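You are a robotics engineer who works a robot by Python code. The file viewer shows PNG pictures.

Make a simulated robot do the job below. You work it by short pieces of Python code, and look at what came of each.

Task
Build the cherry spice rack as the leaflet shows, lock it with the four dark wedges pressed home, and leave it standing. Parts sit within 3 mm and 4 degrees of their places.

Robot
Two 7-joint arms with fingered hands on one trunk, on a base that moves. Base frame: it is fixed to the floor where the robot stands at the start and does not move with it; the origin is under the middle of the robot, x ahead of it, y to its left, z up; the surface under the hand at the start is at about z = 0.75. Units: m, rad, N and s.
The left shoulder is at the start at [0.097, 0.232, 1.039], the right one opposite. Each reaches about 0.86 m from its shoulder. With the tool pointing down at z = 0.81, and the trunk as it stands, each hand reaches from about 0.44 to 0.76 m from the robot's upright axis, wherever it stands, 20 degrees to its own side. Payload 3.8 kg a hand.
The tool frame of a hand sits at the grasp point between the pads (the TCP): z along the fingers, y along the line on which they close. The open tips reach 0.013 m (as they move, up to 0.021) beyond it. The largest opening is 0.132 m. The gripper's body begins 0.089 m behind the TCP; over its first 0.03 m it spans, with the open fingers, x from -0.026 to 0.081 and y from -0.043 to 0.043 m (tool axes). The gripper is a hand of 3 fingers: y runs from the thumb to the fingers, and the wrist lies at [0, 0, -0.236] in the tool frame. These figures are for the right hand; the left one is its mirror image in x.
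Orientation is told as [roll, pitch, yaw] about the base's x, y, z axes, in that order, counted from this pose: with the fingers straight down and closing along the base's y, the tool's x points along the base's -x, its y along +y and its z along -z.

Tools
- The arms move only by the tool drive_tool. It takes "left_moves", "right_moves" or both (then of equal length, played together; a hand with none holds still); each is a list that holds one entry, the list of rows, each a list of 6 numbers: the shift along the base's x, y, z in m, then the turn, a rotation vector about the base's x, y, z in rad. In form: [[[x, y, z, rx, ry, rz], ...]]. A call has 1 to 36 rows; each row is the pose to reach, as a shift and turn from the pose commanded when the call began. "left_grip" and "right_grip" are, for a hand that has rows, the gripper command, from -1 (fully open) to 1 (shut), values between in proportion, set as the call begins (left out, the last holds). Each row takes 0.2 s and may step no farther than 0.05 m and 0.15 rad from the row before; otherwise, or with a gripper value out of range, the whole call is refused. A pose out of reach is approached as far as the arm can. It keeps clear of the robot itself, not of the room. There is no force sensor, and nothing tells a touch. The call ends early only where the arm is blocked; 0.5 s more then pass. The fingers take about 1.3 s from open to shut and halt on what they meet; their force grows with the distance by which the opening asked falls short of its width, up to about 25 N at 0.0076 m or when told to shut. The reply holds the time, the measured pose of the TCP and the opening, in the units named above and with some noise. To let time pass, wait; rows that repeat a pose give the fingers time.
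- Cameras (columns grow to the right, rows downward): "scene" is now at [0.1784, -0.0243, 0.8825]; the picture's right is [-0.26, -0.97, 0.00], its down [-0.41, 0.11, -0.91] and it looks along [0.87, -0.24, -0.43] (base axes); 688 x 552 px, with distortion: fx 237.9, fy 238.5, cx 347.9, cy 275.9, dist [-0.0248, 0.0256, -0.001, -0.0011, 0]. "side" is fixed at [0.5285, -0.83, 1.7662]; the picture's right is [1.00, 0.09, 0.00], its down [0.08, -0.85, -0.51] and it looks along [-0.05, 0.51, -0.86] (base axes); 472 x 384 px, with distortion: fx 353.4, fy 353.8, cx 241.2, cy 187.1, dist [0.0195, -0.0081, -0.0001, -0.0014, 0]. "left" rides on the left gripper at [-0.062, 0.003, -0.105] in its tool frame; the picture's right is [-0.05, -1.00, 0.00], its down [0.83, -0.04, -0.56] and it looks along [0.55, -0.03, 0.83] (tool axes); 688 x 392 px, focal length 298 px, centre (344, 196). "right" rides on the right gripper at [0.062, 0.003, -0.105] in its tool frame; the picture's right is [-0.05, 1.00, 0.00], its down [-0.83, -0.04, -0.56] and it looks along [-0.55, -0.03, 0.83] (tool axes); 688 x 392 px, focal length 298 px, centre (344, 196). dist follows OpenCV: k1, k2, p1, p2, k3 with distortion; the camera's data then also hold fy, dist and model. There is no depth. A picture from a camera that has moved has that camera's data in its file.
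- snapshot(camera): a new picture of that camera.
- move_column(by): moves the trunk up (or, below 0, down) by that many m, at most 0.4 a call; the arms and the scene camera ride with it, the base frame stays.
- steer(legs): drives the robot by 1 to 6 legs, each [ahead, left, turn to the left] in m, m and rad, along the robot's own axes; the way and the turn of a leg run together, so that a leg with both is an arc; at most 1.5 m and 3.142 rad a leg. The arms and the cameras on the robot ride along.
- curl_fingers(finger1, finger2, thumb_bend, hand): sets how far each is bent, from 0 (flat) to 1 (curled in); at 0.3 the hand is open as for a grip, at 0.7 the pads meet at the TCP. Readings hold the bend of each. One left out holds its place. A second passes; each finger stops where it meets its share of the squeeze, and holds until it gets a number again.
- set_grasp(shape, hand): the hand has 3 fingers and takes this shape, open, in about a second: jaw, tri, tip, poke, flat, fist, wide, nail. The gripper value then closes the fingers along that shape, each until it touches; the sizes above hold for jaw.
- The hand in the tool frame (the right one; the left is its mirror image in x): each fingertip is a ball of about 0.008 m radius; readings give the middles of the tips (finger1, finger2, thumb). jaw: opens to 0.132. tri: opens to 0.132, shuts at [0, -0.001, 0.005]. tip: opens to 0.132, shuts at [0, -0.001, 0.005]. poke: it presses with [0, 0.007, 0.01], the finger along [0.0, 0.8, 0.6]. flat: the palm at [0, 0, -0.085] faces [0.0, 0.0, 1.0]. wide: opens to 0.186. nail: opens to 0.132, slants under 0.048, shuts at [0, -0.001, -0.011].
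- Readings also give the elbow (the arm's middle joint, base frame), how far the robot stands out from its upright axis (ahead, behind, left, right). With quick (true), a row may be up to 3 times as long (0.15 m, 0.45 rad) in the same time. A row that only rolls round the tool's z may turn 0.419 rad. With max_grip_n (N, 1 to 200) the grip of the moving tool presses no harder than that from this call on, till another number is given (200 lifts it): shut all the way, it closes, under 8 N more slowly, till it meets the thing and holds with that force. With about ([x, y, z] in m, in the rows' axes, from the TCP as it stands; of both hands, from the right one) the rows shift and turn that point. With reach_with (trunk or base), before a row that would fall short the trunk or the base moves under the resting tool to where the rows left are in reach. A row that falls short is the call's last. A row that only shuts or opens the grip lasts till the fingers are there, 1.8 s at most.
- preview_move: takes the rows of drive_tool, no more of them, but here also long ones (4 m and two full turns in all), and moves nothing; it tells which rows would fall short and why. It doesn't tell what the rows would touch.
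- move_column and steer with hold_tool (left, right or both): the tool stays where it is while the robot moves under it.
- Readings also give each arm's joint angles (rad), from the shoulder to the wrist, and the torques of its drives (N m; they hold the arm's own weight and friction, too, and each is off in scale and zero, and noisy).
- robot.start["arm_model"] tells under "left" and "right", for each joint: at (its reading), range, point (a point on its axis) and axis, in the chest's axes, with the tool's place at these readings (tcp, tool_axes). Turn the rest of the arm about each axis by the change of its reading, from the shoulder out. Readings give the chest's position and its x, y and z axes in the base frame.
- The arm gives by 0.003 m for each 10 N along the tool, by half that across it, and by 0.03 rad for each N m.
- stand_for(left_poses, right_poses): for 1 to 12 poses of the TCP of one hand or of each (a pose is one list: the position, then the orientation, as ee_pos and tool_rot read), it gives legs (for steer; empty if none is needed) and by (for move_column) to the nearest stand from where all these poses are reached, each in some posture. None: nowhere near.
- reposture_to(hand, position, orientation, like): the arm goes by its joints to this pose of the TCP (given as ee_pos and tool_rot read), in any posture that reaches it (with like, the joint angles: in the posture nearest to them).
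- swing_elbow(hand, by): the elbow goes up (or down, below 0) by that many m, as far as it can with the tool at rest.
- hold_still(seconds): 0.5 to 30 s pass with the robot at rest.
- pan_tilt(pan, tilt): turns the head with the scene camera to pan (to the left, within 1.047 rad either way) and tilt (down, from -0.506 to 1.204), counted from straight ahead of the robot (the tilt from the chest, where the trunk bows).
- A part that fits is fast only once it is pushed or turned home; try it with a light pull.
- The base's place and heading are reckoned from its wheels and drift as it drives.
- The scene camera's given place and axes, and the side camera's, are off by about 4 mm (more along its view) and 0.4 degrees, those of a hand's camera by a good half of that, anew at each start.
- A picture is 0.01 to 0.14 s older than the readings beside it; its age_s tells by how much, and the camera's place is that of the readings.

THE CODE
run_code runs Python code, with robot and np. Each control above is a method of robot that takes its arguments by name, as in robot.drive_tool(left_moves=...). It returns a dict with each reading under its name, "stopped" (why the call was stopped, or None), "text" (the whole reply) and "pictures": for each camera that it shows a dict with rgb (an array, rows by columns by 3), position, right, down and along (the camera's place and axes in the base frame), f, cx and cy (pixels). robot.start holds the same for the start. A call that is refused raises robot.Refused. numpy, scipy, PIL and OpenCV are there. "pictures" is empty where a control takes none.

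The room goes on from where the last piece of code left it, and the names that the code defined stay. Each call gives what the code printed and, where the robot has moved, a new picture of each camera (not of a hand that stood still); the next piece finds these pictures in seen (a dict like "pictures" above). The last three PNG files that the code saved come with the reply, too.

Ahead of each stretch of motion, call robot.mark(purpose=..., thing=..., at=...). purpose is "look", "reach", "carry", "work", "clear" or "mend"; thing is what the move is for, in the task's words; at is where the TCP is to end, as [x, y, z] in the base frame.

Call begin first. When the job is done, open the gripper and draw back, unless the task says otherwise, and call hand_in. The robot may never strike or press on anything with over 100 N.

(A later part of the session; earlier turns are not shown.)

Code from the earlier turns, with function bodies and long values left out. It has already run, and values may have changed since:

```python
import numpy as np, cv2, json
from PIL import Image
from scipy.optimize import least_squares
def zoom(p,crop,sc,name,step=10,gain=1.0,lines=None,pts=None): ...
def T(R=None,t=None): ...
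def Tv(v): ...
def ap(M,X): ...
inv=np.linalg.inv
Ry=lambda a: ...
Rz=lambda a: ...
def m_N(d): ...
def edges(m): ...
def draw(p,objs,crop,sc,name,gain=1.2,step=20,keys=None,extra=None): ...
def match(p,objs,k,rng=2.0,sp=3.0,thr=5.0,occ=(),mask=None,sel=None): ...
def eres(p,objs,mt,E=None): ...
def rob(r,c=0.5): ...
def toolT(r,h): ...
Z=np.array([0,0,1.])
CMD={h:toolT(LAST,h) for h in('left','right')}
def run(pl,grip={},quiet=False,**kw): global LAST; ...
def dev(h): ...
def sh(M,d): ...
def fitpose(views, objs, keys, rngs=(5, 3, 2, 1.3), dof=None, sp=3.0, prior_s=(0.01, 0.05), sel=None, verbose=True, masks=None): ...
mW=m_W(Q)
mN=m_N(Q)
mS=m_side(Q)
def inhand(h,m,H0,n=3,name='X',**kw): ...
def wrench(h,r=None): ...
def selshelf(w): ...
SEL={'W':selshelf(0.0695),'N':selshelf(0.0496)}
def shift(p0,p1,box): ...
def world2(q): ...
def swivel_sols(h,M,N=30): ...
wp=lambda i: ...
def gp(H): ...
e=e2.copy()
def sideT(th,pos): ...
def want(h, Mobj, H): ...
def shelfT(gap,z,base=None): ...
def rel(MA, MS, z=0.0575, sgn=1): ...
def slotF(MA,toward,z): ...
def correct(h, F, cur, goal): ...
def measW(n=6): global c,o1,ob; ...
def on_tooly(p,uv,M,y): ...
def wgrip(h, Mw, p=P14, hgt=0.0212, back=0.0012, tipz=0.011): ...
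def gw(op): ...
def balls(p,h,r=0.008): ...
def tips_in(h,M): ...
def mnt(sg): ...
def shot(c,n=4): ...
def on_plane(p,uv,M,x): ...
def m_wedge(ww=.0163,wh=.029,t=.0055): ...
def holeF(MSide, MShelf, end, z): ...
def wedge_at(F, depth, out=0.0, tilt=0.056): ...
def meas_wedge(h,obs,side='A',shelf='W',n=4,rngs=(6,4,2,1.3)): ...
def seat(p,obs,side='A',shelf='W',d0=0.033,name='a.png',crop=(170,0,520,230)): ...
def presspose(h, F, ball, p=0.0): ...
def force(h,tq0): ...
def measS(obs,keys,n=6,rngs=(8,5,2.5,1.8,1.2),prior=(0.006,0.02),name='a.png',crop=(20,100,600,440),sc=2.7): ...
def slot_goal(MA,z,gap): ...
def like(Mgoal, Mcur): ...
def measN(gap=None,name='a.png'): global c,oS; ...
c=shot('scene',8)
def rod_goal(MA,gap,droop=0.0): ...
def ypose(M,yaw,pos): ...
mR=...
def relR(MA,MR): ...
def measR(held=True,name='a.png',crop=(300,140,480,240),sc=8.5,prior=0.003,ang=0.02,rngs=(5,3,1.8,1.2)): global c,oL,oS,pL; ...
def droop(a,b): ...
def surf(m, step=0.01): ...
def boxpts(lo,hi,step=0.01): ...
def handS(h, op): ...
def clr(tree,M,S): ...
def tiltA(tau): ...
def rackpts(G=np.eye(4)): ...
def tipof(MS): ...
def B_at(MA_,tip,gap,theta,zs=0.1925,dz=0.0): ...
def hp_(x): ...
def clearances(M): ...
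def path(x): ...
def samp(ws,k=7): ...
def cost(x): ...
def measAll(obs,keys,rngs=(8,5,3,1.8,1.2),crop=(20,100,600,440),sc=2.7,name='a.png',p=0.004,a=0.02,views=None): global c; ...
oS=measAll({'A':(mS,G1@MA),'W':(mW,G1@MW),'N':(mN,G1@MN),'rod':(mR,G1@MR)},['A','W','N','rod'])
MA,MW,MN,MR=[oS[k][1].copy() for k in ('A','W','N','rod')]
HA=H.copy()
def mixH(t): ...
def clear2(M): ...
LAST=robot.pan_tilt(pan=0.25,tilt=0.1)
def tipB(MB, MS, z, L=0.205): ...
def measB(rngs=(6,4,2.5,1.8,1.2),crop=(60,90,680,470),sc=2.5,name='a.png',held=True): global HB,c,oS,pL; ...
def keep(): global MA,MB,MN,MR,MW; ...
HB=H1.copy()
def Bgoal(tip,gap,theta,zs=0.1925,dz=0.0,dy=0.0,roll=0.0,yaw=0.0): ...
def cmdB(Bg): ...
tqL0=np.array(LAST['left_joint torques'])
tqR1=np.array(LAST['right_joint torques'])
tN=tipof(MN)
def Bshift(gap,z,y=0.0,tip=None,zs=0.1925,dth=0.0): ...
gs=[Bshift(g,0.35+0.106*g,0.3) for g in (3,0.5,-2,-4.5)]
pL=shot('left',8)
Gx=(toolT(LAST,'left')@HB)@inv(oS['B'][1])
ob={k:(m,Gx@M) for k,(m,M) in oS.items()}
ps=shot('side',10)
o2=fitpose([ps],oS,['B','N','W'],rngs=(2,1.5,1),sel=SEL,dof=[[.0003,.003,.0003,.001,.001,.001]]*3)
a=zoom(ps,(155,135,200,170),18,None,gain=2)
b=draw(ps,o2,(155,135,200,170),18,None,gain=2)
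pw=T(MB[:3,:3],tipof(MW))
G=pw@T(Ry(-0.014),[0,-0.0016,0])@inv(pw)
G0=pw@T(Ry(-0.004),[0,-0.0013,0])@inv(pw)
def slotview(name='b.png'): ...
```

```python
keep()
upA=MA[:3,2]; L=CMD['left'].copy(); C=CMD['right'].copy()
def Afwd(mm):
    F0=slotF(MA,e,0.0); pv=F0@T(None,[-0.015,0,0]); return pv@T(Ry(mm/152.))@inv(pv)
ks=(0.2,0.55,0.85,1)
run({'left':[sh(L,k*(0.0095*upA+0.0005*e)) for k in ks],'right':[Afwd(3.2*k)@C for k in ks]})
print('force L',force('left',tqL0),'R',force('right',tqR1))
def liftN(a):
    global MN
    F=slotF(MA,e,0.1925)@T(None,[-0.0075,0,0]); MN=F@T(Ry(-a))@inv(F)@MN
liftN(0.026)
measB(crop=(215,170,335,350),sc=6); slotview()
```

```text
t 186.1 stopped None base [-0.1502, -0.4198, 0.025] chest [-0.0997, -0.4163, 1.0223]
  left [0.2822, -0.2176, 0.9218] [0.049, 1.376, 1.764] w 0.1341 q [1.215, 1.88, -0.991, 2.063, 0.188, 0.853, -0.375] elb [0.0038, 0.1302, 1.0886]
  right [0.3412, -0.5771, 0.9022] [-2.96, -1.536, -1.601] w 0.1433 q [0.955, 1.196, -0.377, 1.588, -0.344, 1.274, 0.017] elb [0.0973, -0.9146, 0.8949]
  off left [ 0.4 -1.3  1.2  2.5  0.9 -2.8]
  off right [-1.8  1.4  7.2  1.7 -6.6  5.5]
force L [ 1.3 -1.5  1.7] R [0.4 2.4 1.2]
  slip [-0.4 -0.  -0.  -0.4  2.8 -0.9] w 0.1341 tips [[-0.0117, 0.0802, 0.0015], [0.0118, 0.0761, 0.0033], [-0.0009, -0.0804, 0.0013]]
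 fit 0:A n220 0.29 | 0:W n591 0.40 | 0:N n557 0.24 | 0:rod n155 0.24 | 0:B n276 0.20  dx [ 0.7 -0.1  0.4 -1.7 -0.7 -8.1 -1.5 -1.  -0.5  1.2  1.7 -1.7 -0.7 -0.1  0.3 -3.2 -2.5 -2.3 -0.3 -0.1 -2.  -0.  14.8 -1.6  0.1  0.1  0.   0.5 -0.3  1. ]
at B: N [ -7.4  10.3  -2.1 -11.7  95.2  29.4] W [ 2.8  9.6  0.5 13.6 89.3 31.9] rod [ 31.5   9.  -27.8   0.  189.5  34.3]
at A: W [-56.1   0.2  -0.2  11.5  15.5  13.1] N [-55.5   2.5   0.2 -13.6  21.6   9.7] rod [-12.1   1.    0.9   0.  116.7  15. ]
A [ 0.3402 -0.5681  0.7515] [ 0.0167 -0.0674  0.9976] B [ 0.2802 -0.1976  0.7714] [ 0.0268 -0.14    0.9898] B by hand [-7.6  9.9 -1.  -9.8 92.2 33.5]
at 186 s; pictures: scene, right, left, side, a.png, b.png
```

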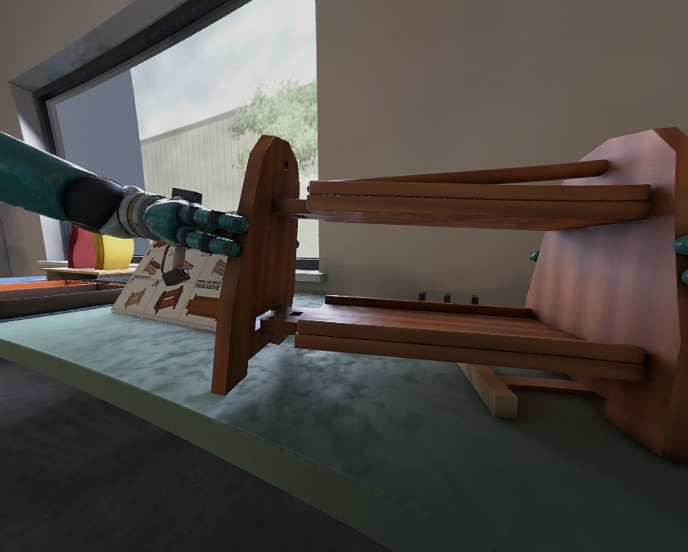

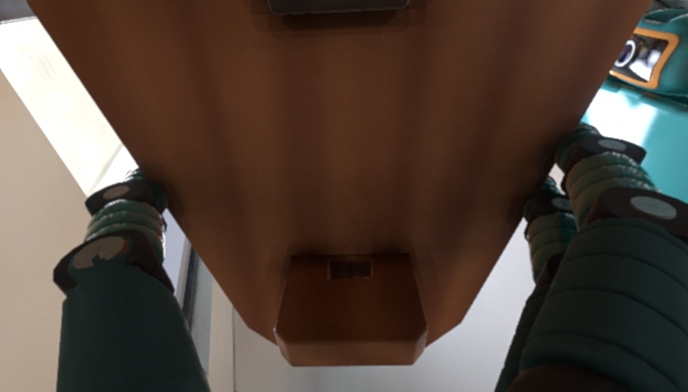

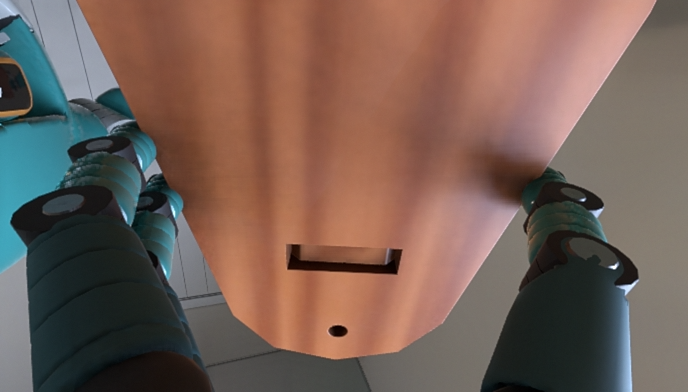

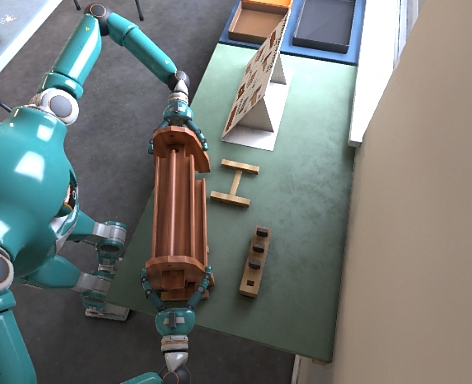

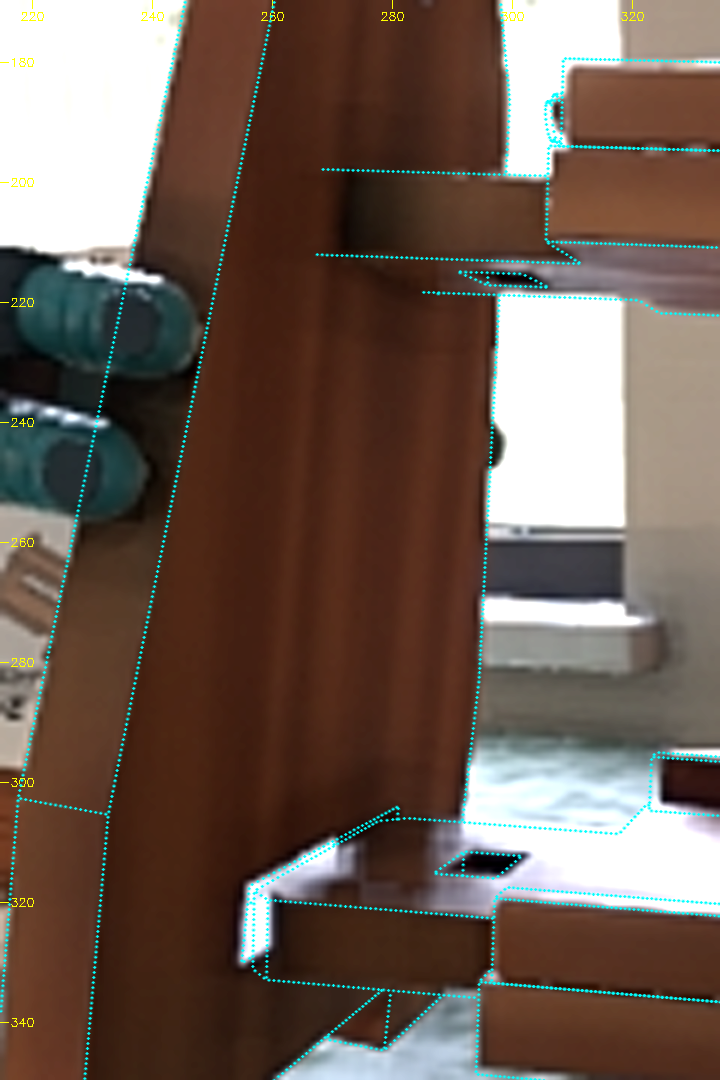

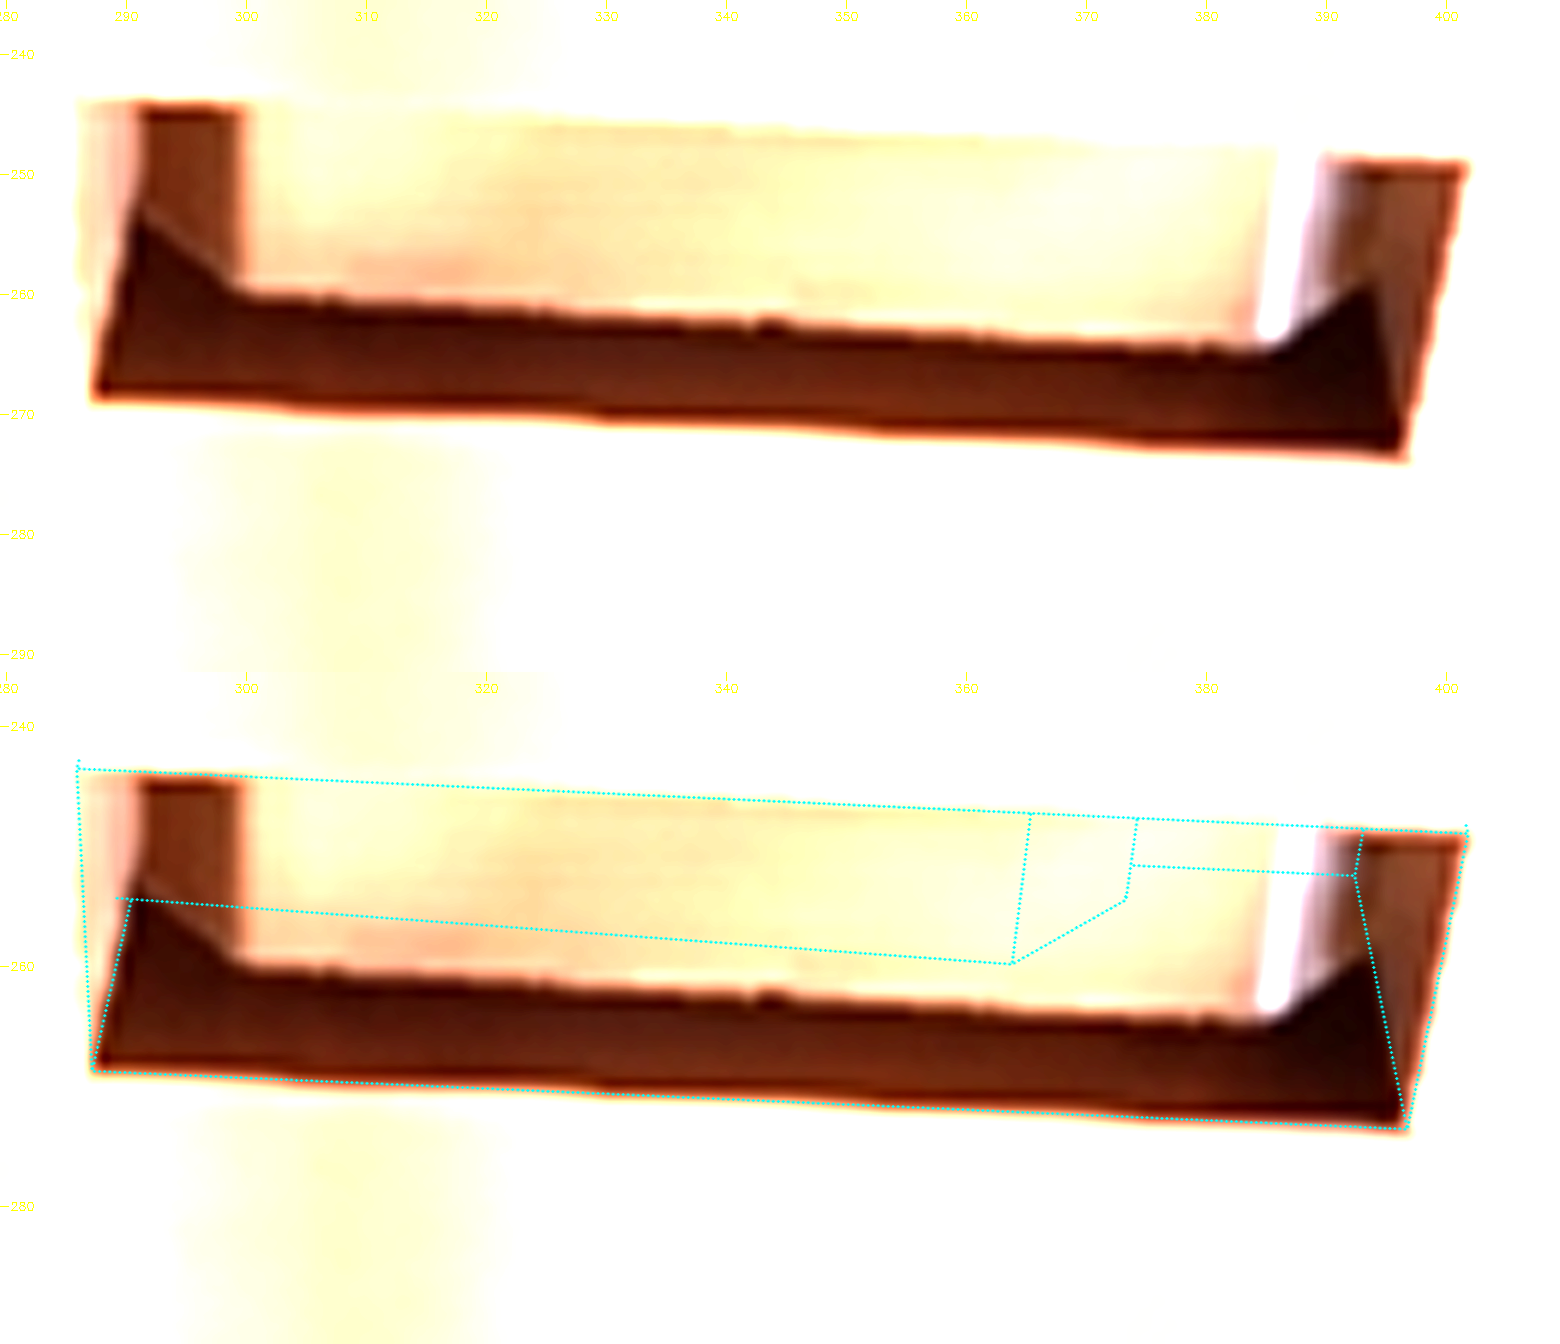

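```python
ST=dict(Wp=0.015,Wy=0.003,Wx=0.0,Np=0.02,Ny=0.0,Nx=0.0007,Rp=0.102,Ry=0.006,Rx=0.001,Wz=-0.0002,Nz=-0.0002)
def build(A_,s):
    FW=slotF(A_,e,0.0575)@T(None,[-0.0075,0,0]); FN=slotF(A_,e,0.1925)@T(None,[-0.0075,0,0]); FR=slotF(A_,e,0.245)@T(None,[-0.0075,0,0])
    mk=lambda F,k:F@T(Rz(s[k+'y'])@Ry(s[k+'p']),[0,0,s.get(k+'z',0)])@T(None,[0.1575+s[k+'x'],0,0])
    return {'A':(mS,A_),'W':(mW,mk(FW,'W')),'N':(mN,mk(FN,'N')),'rod':(mR,mk(FR,'R'))}
SP=dict(Wp=.02,Wy=.008,Wx=.0003,Np=.03,Ny=.008,Nx=.001,Rp=.03,Ry=.015,Rx=.001,Wz=.0002,Nz=.0002)
def cfit(views,A0,B0,inB=('N',),rngs=(5,3,2,1.3),sA=(.001,.004),sB=(.001,.004),extra={},verbose=True):
    global ST,oS
    ks=list(ST); s0=dict(ST); nv=len(views)
    sig=np.r_[[sA[0]]*3,[sA[1]]*3,[sB[0]]*3,[sB[1]]*3,[SP[k] for k in ks],np.concatenate([[.0015]*3+[.003]*3 for v in views])]
    def ob(x):
        s={k:s0[k]+x[12+i] for i,k in enumerate(ks)}; o=build(A0@T(None,[0,0,.15])@Tv(x[:6])@T(None,[0,0,-.15]),s); o['B']=(mS,B0@T(None,[0,0,.15])@Tv(x[6:12])@T(None,[0,0,-.15])); o.update(extra); return o,s
    ctr=T(None,(A0[:3,3]+B0[:3,3])/2+0.15*Z)
    def vo(o,x,j):
        G=ctr@Tv(x[12+len(ks)+6*j:][:6])@inv(ctr); return {k:(m,G@M) for k,(m,M) in o.items()}
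    x=np.zeros(len(sig)); o,_=ob(x); KK=['A','W','N','rod','B']; E={k:edges(o[k][0]) for k in KK}
    for rng in rngs:
        o,_=ob(x); MT=[]
        for j,p in enumerate(views):
            oj=vo(o,x,j)
            for k in p.get('use') or KK:
                mt=match(p,oj,k,rng*p.get('rs',1),sp=3.0,sel=SEL.get(k),mask=p.get('mask'))
                if mt: MT.append((j,mt))
        def f(x):
            o,s=ob(x); ov=[vo(o,x,j) for j in range(nv)]; con=[]
            for k in inB:
                z,L={'N':(0.1925,.205),'W':(0.0575,.205),'rod':(0.245,.164)}[k]
                R=inv(o['B'][1]@T(None,[-0.0075,0,z]))@like(o[k][1],o['B'][1]); tp=ap(R,[L,0,0]); dd=min(tp[0],0.015)/2; q=tp-R[:3,0]*(tp[0]-dd)/R[0,0]; con+=[q[1]/0.0003,q[2]/0.0003]
            return np.r_[np.concatenate([rob(eres(views[j],ov[j],mt,E[mt['k']]),rng/4)*mt['w']/0.6 for j,mt in MT]),4*x/sig,8*np.array(con)]
        x=least_squares(f,x,x_scale=0.001,max_nfev=8).x
    oS,ST=ob(x); ov=[vo(oS,x,j) for j in range(nv)]
    if verbose:
        print(' fit',' | '.join('%d:%s n%d %.2f'%(j,mt['k'],len(mt['ei']),np.median(np.abs(eres(views[j],ov[j],mt)))) for j,mt in MT)); print(' dA,dB',(x[:12]*1000).round(1),'cams',(x[12+len(ks):]*1000).round(1))
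    B=oS['B'][1]; print('at B: N',tipB(B,oS['N'][1],0.1925),'W',tipB(B,oS['W'][1],0.0575),'rod',tipB(B,oS['rod'][1],0.245,0.164))
    print({k:round(v*1000,1) for k,v in ST.items()}); print('A',oS['A'][1][:3,3],oS['A'][1][:3,2],'B',B[:3,3],B[:3,2])
    return ov
def measC(inB=('N',),crop=(235,290,315,345),sc=18,right=True,left=True,**kw):
    global HA,HB,c,ps,ov
    if right: HA,_=inhand('right',mS,HA,rngs=(5,3,1.5),dof=[[.004,.004,.004,.01,.02,.01]],verbose=False)
    if left: HB,_=inhand('left',mS,HB,name='B',rngs=(6,4,2,1.3),dof=[[.004,.003,.003,.02,.03,.02]],verbose=False)
    c=shot('scene',8); ps=shot('side',8); ps['rs']=0.6
    ov=cfit([c,ps],toolT(LAST,'right')@HA if right else MA,toolT(LAST,'left')@HB if left else MB,inB,**kw)
    draw(c,ov[0],crop,sc,'a.png',gain=1.8); draw(ps,ov[1],(140,110,220,300),5.5,'b.png',gain=1.3)
measC()
```

```text
slip [-0.4 -0.5  0.2 -3.   2.9 -0.2] w 0.1433 tips [[0.0128, 0.0833, -0.0001], [-0.0123, 0.0765, 0.0032], [-0.0001, -0.0804, 0.0012]]
  slip [-0.  -0.  -0.  -0.   0.  -0.1] w 0.1341 tips [[-0.0117, 0.0802, 0.0015], [0.0118, 0.0761, 0.0033], [-0.0009, -0.0804, 0.0013]]
 fit 0:A n222 0.15 | 0:W n605 0.52 | 0:N n598 0.34 | 0:rod n160 0.29 | 0:B n287 0.23 | 1:A n84 0.22 | 1:W n125 0.46 | 1:N n181 0.30 | 1:rod n86 0.18 | 1:B n87 0.21
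 dA,dB [ 0.2  0.3  0.1  0.5 -0.1 -0.2  0.4  0.1  0.2  0.6 -1.3  0.2] cams [ 0.7  0.   0.5  1.   0.   0.3 -0.3  0.4  0.2 -0.1  0.1  0.5]
at B: N [-9.   0.  -0.4 -1.5 91.4  8.6] W [ 2.5  1.9 -0.9 -1.3 94.3 14.5] rod [ 31.1   3.  -25.6   0.  181.   18.7]
{'Wp': np.float64(13.8), 'Wy': np.float64(4.7), 'Wx': np.float64(-0.0), 'Np': np.float64(10.8), 'Ny': np.float64(-1.2), 'Nx': np.float64(0.6), 'Rp': np.float64(101.4), 'Ry': np.float64(9.2), 'Rx': np.float64(1.0), 'Wz': np.float64(-0.2), 'Nz': np.float64(-0.2)}
A [ 0.3393 -0.5695  0.7509] [ 0.0114 -0.0596  0.9982] B [ 0.2801 -0.1977  0.7705] [ 0.0251 -0.1386  0.99  ]
at 186 s; pictures: a.png, b.png
```

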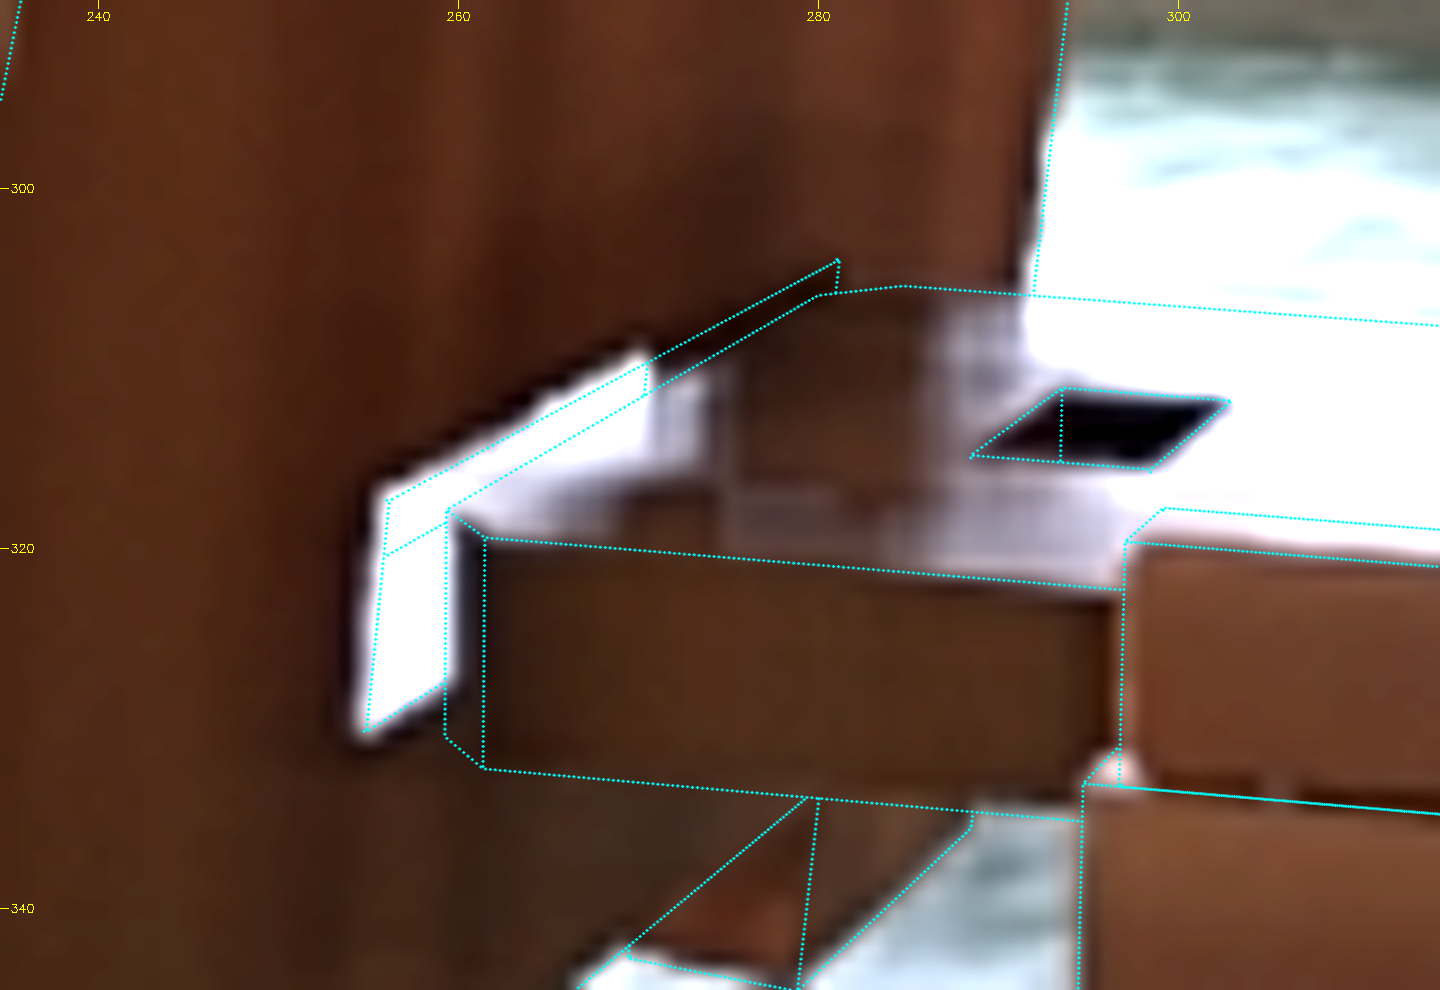

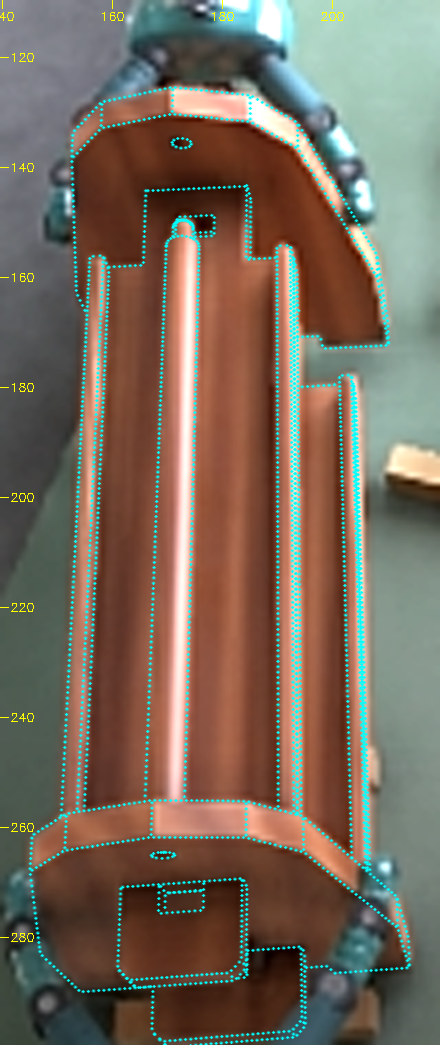

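```python
keep()
L=CMD['left'].copy(); pn=T(MB[:3,:3],tipof(MN))
def swing(a,d): return pn@T(Ry(a),np.array(d)/1000)@inv(pn)
Gs=[swing(0.004,[0,1.0,-1.1]),swing(0.014,[0,1.4,-1.45]),swing(0.03,[0,1.4,-1.5]),swing(0.046,[0,1.4,-1.55]),swing(0.058,[0,1.4,-1.55])]
print([tipB(G@MB,MW,0.0575) for G in Gs])
tqL1=np.array(LAST['left_joint torques']); tqR1=np.array(LAST['right_joint torques'])
run({'left':[G@L for G in Gs]})
print('force L',force('left',tqL1),'R',force('right',tqR1))
ST['Np']+=0.004; ST['Ny']+=0.004
measC()
```

```text
[array([ 2. ,  0.9,  0.1, -1.4, 90.3, 14.5]), array([ 0.6,  0.5,  0.4, -1.4, 80.3, 14.5]), array([-1.5,  0.5,  0.3, -1.5, 64.3, 14.5]), array([-3.7,  0.5,  0.2, -1.7, 48.3, 14.5]), array([-5.3,  0.5,  0.2, -1.7, 36.3, 14.5])]
t 187.5 stopped None base [-0.1502, -0.4198, 0.025] chest [-0.0996, -0.4161, 1.0223]
  left [0.2809, -0.2181, 0.9196] [0.026, 1.434, 1.744] w 0.1377 q [1.185, 1.861, -1.002, 2.059, 0.26, 0.869, -0.471] elb [0.0062, 0.1318, 1.0791]
  off left [ 0.2  0.6  0.8  3.5 -4.9 -0.2]
force L [-0.  -1.6  0.3] R [ 1.6  1.7 -0.1]
  slip [ 0.1  0.1 -0.   1.1 -0.8 -0. ] w 0.1433 tips [[0.0128, 0.0833, -0.0001], [-0.0123, 0.0765, 0.0032], [-0.0001, -0.0804, 0.0012]]
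  slip [  4.6   0.4  -0.2   0.9 -31.7  -2.2] w 0.1377 tips [[-0.0124, 0.0813, 0.0008], [0.0118, 0.0761, 0.0033], [-0.0009, -0.0804, 0.0013]]
 fit 0:A n221 0.17 | 0:W n600 0.55 | 0:N n592 0.28 | 0:rod n160 0.26 | 0:B n281 0.20 | 1:A n83 0.18 | 1:W n121 0.53 | 1:N n197 0.32 | 1:rod n82 0.20 | 1:B n87 0.29
 dA,dB [-0.1  0.3 -0.1  0.2 -1.4 -0.  -0.2 -0.1  0.3  1.1 -2.3 -0. ] cams [ 1.  -0.3  0.5  1.1  0.6  0.3 -0.1  0.2  0.1 -0.1  0.1  0.2]
at B: N [-10.    0.1  -0.4   2.3  71.6  12.3] W [-1.6  0.9 -0.4  2.3 72.9 13.8] rod [ 30.7   1.9 -25.3   0.  158.6  20. ]
{'Wp': np.float64(15.4), 'Wy': np.float64(4.5), 'Wx': np.float64(0.0), 'Np': np.float64(14.1), 'Ny': np.float64(3.0), 'Nx': np.float64(0.6), 'Rp': np.float64(101.9), 'Ry': np.float64(10.6), 'Rx': np.float64(1.0), 'Wz': np.float64(-0.2), 'Nz': np.float64(-0.3)}
A [ 0.3393 -0.5691  0.7508] [ 0.0108 -0.0577  0.9983] B [ 0.28   -0.2026  0.7677] [ 0.0174 -0.1146  0.9933]
at 188 s; pictures: scene, left, side, a.png, b.png
```

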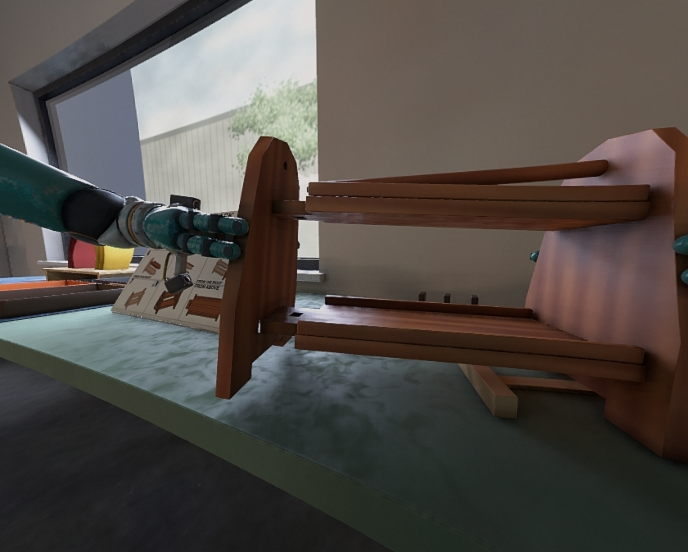

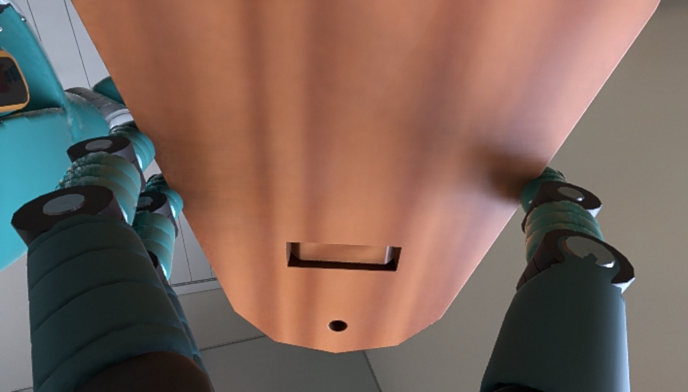

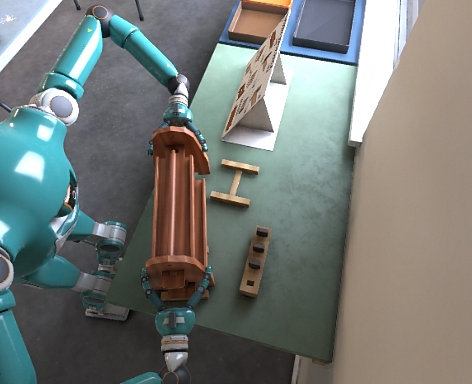

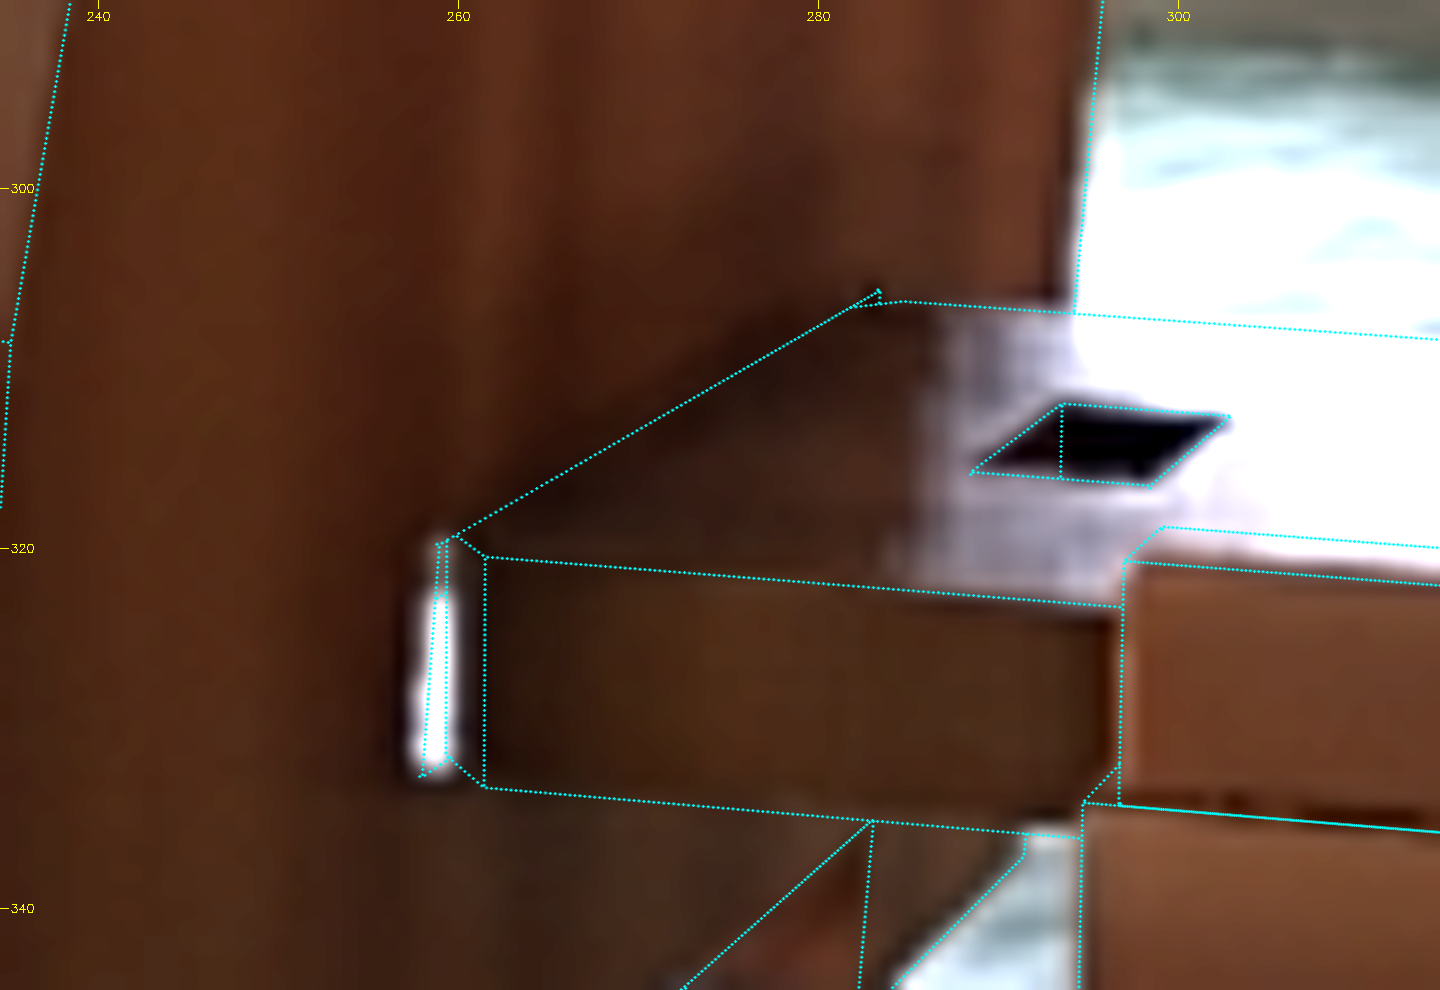

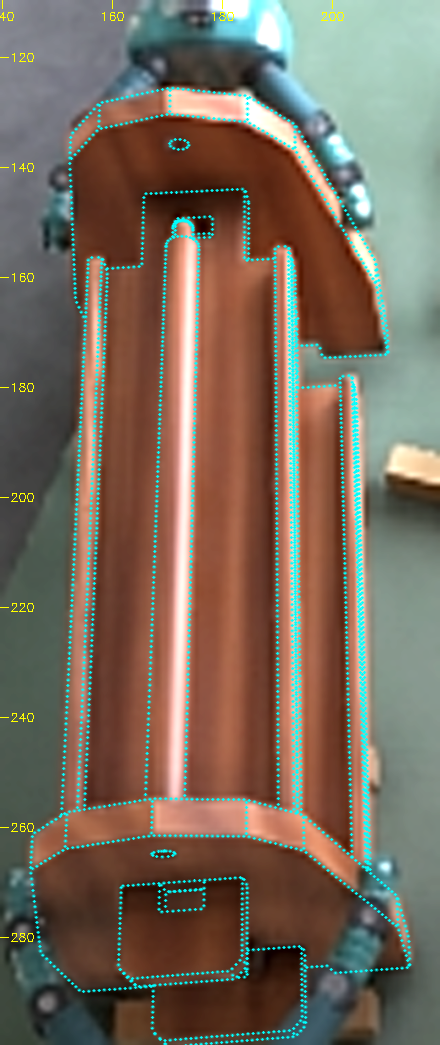

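```python
ps=shot('side',16)
a=zoom(ps,(185,145,220,200),20,None,gain=1.5); b=draw(ps,ov[1],(185,145,220,200),20,None,gain=1.5); Image.fromarray(np.hstack([a,b])).save('a.png')
c=shot('scene',12)
a=zoom(c,(248,298,300,345),17,None,gain=3.5); b=draw(c,ov[0],(248,298,300,345),17,None,gain=3.5); Image.fromarray(np.hstack([a,b])).save('b.png')
print(c['rgb'][318:335,255:264].astype(float).mean(2).round(0))
```

```text
[[ 20.  18.  17.  16.  17.  16.  13.  13.  12.]
 [ 19.  18.  16.  15.  27.  17.  11.  15.  13.]
 [ 17.  17.  15.  27.  61.  28.  10.  14.  15.]
 [ 17.  16.  14.  25.  55.  27.  16.  10.  12.]
 [ 18.  18.  13.  26.  66.  29.  15.  10.  12.]
 [ 18.  18.  15.  55. 136.  47.  14.  11.  13.]
 [ 18.  17.  15.  70. 169.  52.  13.  11.  13.]
 [ 18.  17.  14.  73. 180.  54.  13.  12.  15.]
 [ 17.  16.  13.  73. 184.  55.  14.  12.  14.]
 [ 17.  15.  16.  93. 181.  54.  13.  12.  14.]
 [ 17.  14.  26. 131. 178.  52.  12.  11.  14.]
 [ 17.  13.  23. 126. 175.  52.  12.  11.  14.]
 [ 17.  13.  20. 117. 152.  41.   9.  11.  14.]
 [ 16.  13.  29. 145. 160.  52.  11.  10.  13.]
 [ 16.  14.  17.  83. 109.  34.  14.  11.  12.]
 [ 17.  15.  13.  23.  27.  15.  18.  17.  15.]
 [ 20.  19.  19.  21.  20.  22.  23.  21.  16.]]
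at 188 s; pictures: a.png, b.png
```

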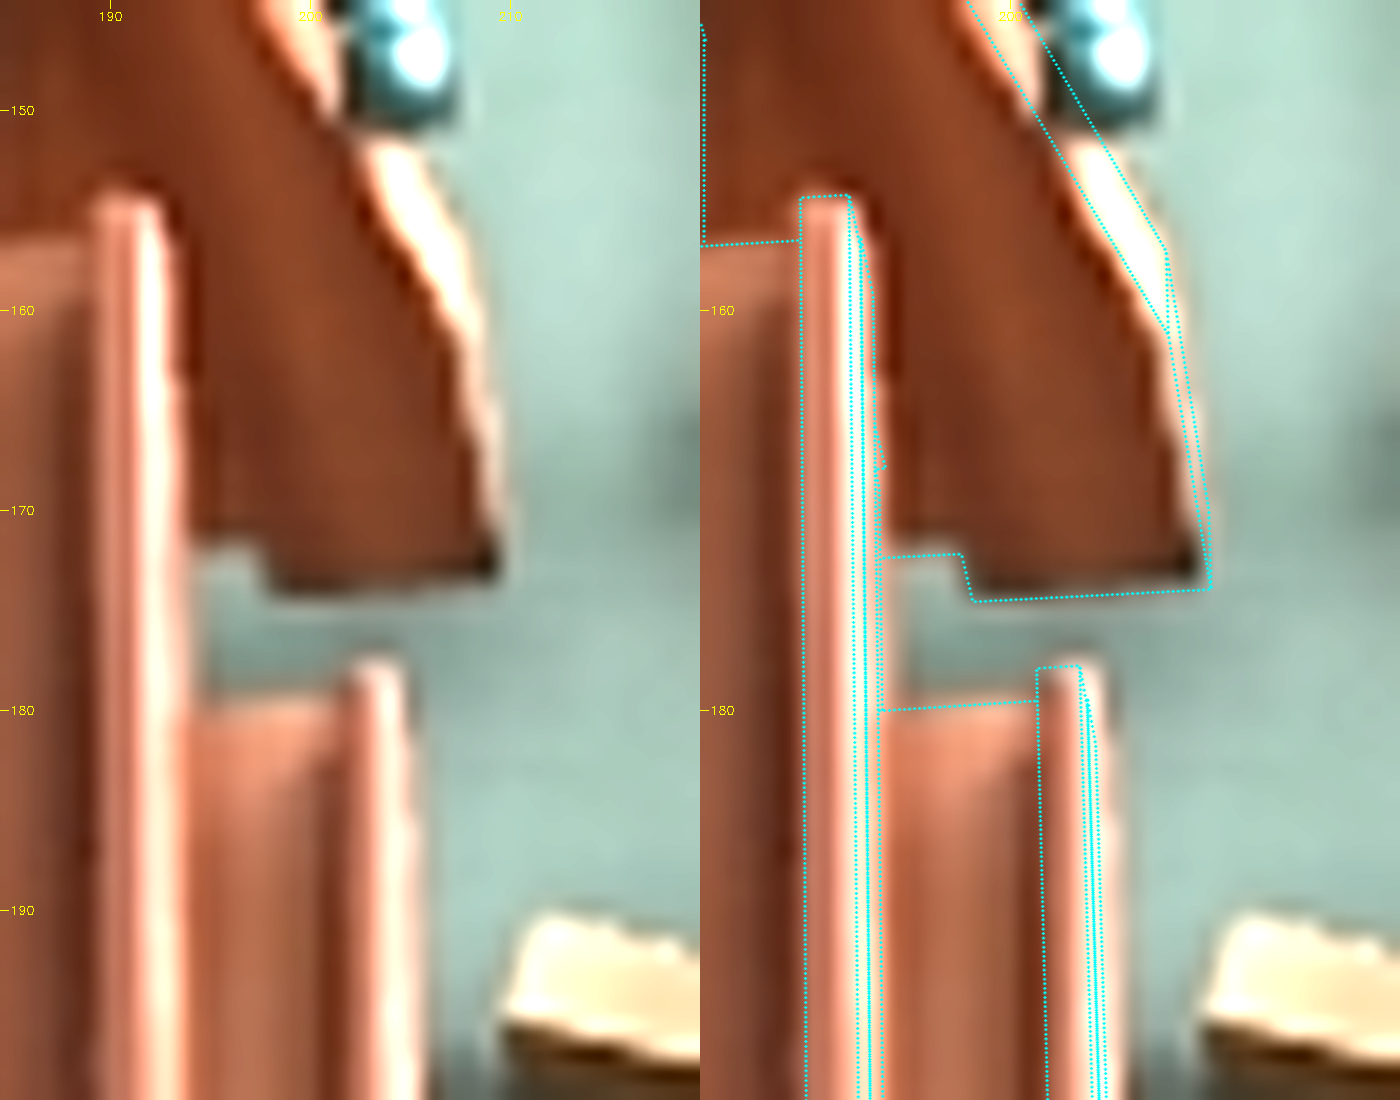

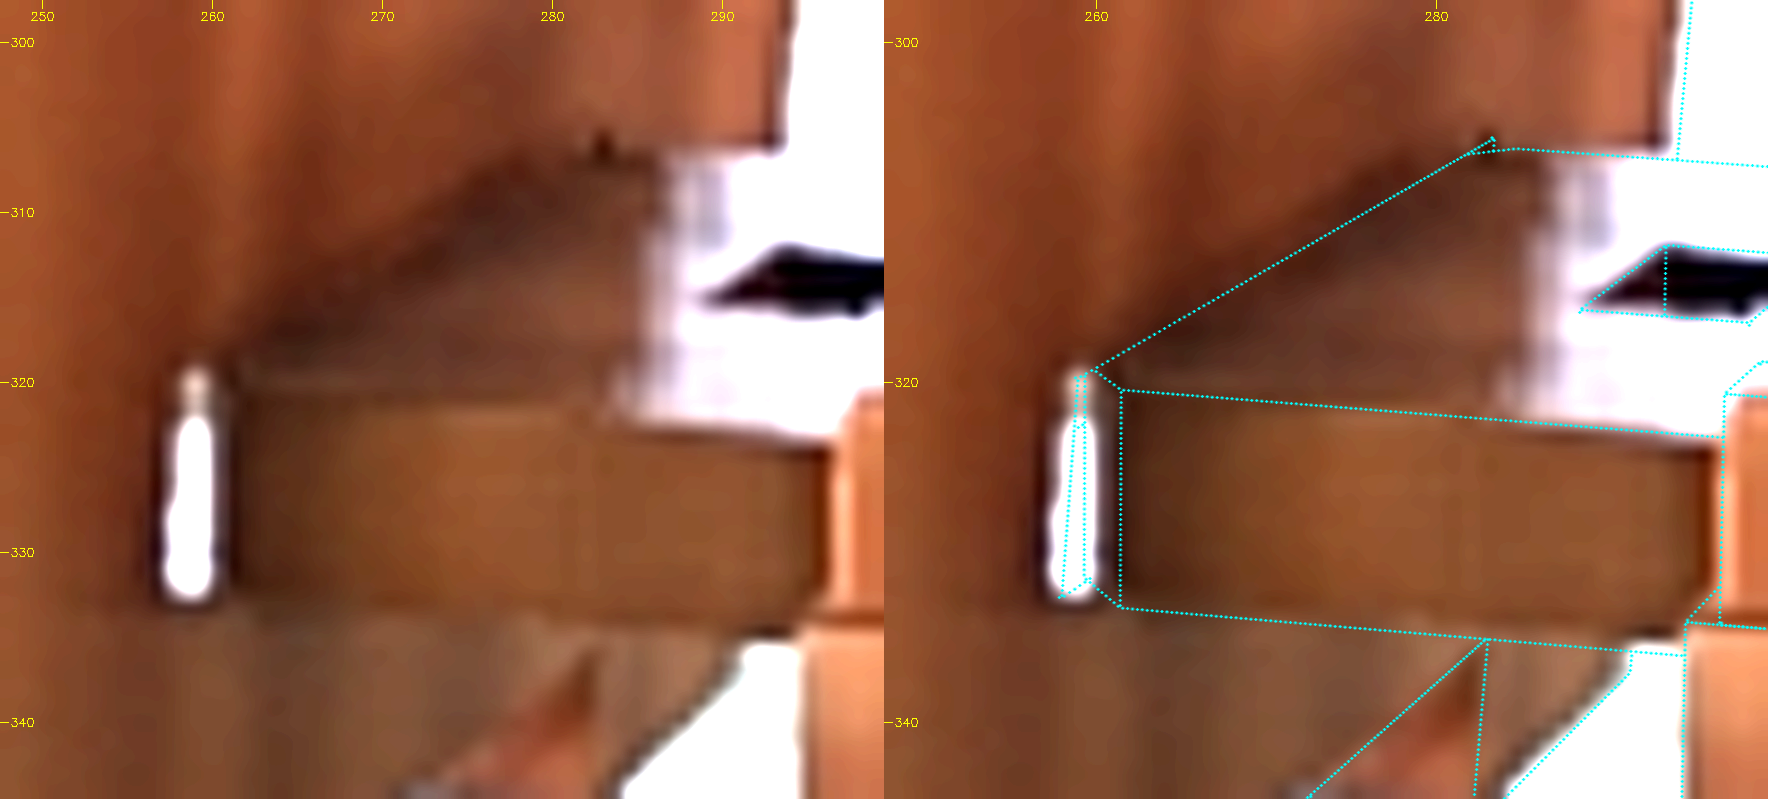

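```python
keep()
L=CMD['left'].copy(); pn=T(MB[:3,:3],tipof(MN))
Gs=[pn@T(Rz(0.004),np.array([0,-1.1,-0.1])/1000)@inv(pn),pn@T(Rz(0.009)@Ry(0.006),np.array([-0.3,-1.9,-0.2])/1000)@inv(pn),pn@T(Rz(0.009)@Ry(0.016),np.array([-1.0,-1.9,-0.2])/1000)@inv(pn)]
run({'left':[G@L for G in Gs]})
print('force L',force('left',tqL1),'R',force('right',tqR1))
ST['Ny']-=0.005; ST['Wy']-=0.006
measC()
```

```text
t 188.4 stopped None base [-0.1502, -0.4198, 0.025] chest [-0.0995, -0.4163, 1.0223]
  left [0.2844, -0.2207, 0.9188] [0.054, 1.446, 1.779] w 0.1378 q [1.18, 1.852, -1.004, 2.061, 0.279, 0.862, -0.487] elb [0.0067, 0.1362, 1.0772]
  off left [ 1.6 -0.7  0.4  6.7 -0.  -1.9]
force L [-0.3  0.6 -0. ] R [ 1.6  1.9 -0.1]
  slip [-0.  -0.   0.1 -0.   0.3  0.2] w 0.1433 tips [[0.0128, 0.0833, -0.0001], [-0.0123, 0.0765, 0.0032], [-0.0001, -0.0804, 0.0012]]
  slip [-3.7 -0.   0.2 -0.7 22.3 -3. ] w 0.1378 tips [[-0.0124, 0.0813, 0.0008], [0.0118, 0.0761, 0.0033], [-0.0009, -0.0804, 0.0013]]
 fit 0:A n222 0.21 | 0:W n588 0.57 | 0:N n590 0.26 | 0:rod n166 0.30 | 0:B n277 0.23 | 1:A n84 0.17 | 1:W n143 0.32 | 1:N n204 0.29 | 1:rod n89 0.22 | 1:B n80 0.39
 dA,dB [ 0.1  0.6 -0.  -0.2 -1.1 -0.6  0.4  0.5  0.3  0.8 -2.   0.1] cams [ 0.3  0.2  0.4  1.1  0.9  1.  -0.2  0.4  0.2 -0.2 -0.3  0.5]
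at B: N [-11.    0.   -0.2  -0.5  38.1   1.6] W [-7.4 -0.5 -0.9 -0.5 40.6  0.4] rod [ 30.8   4.5 -26.3   0.  124.8  15.7]
{'Wp': np.float64(18.4), 'Wy': np.float64(-3.5), 'Wx': np.float64(0.0), 'Np': np.float64(15.9), 'Ny': np.float64(-2.2), 'Nx': np.float64(0.5), 'Rp': np.float64(102.9), 'Ry': np.float64(12.0), 'Rx': np.float64(0.9), 'Wz': np.float64(-0.2), 'Nz': np.float64(-0.3)}
A [ 0.3395 -0.5694  0.7508] [ 0.0113 -0.0582  0.9982] B [ 0.2832 -0.2103  0.7665] [ 0.0151 -0.08    0.9967]
at 188 s; pictures: scene, side, a.png, b.png
```

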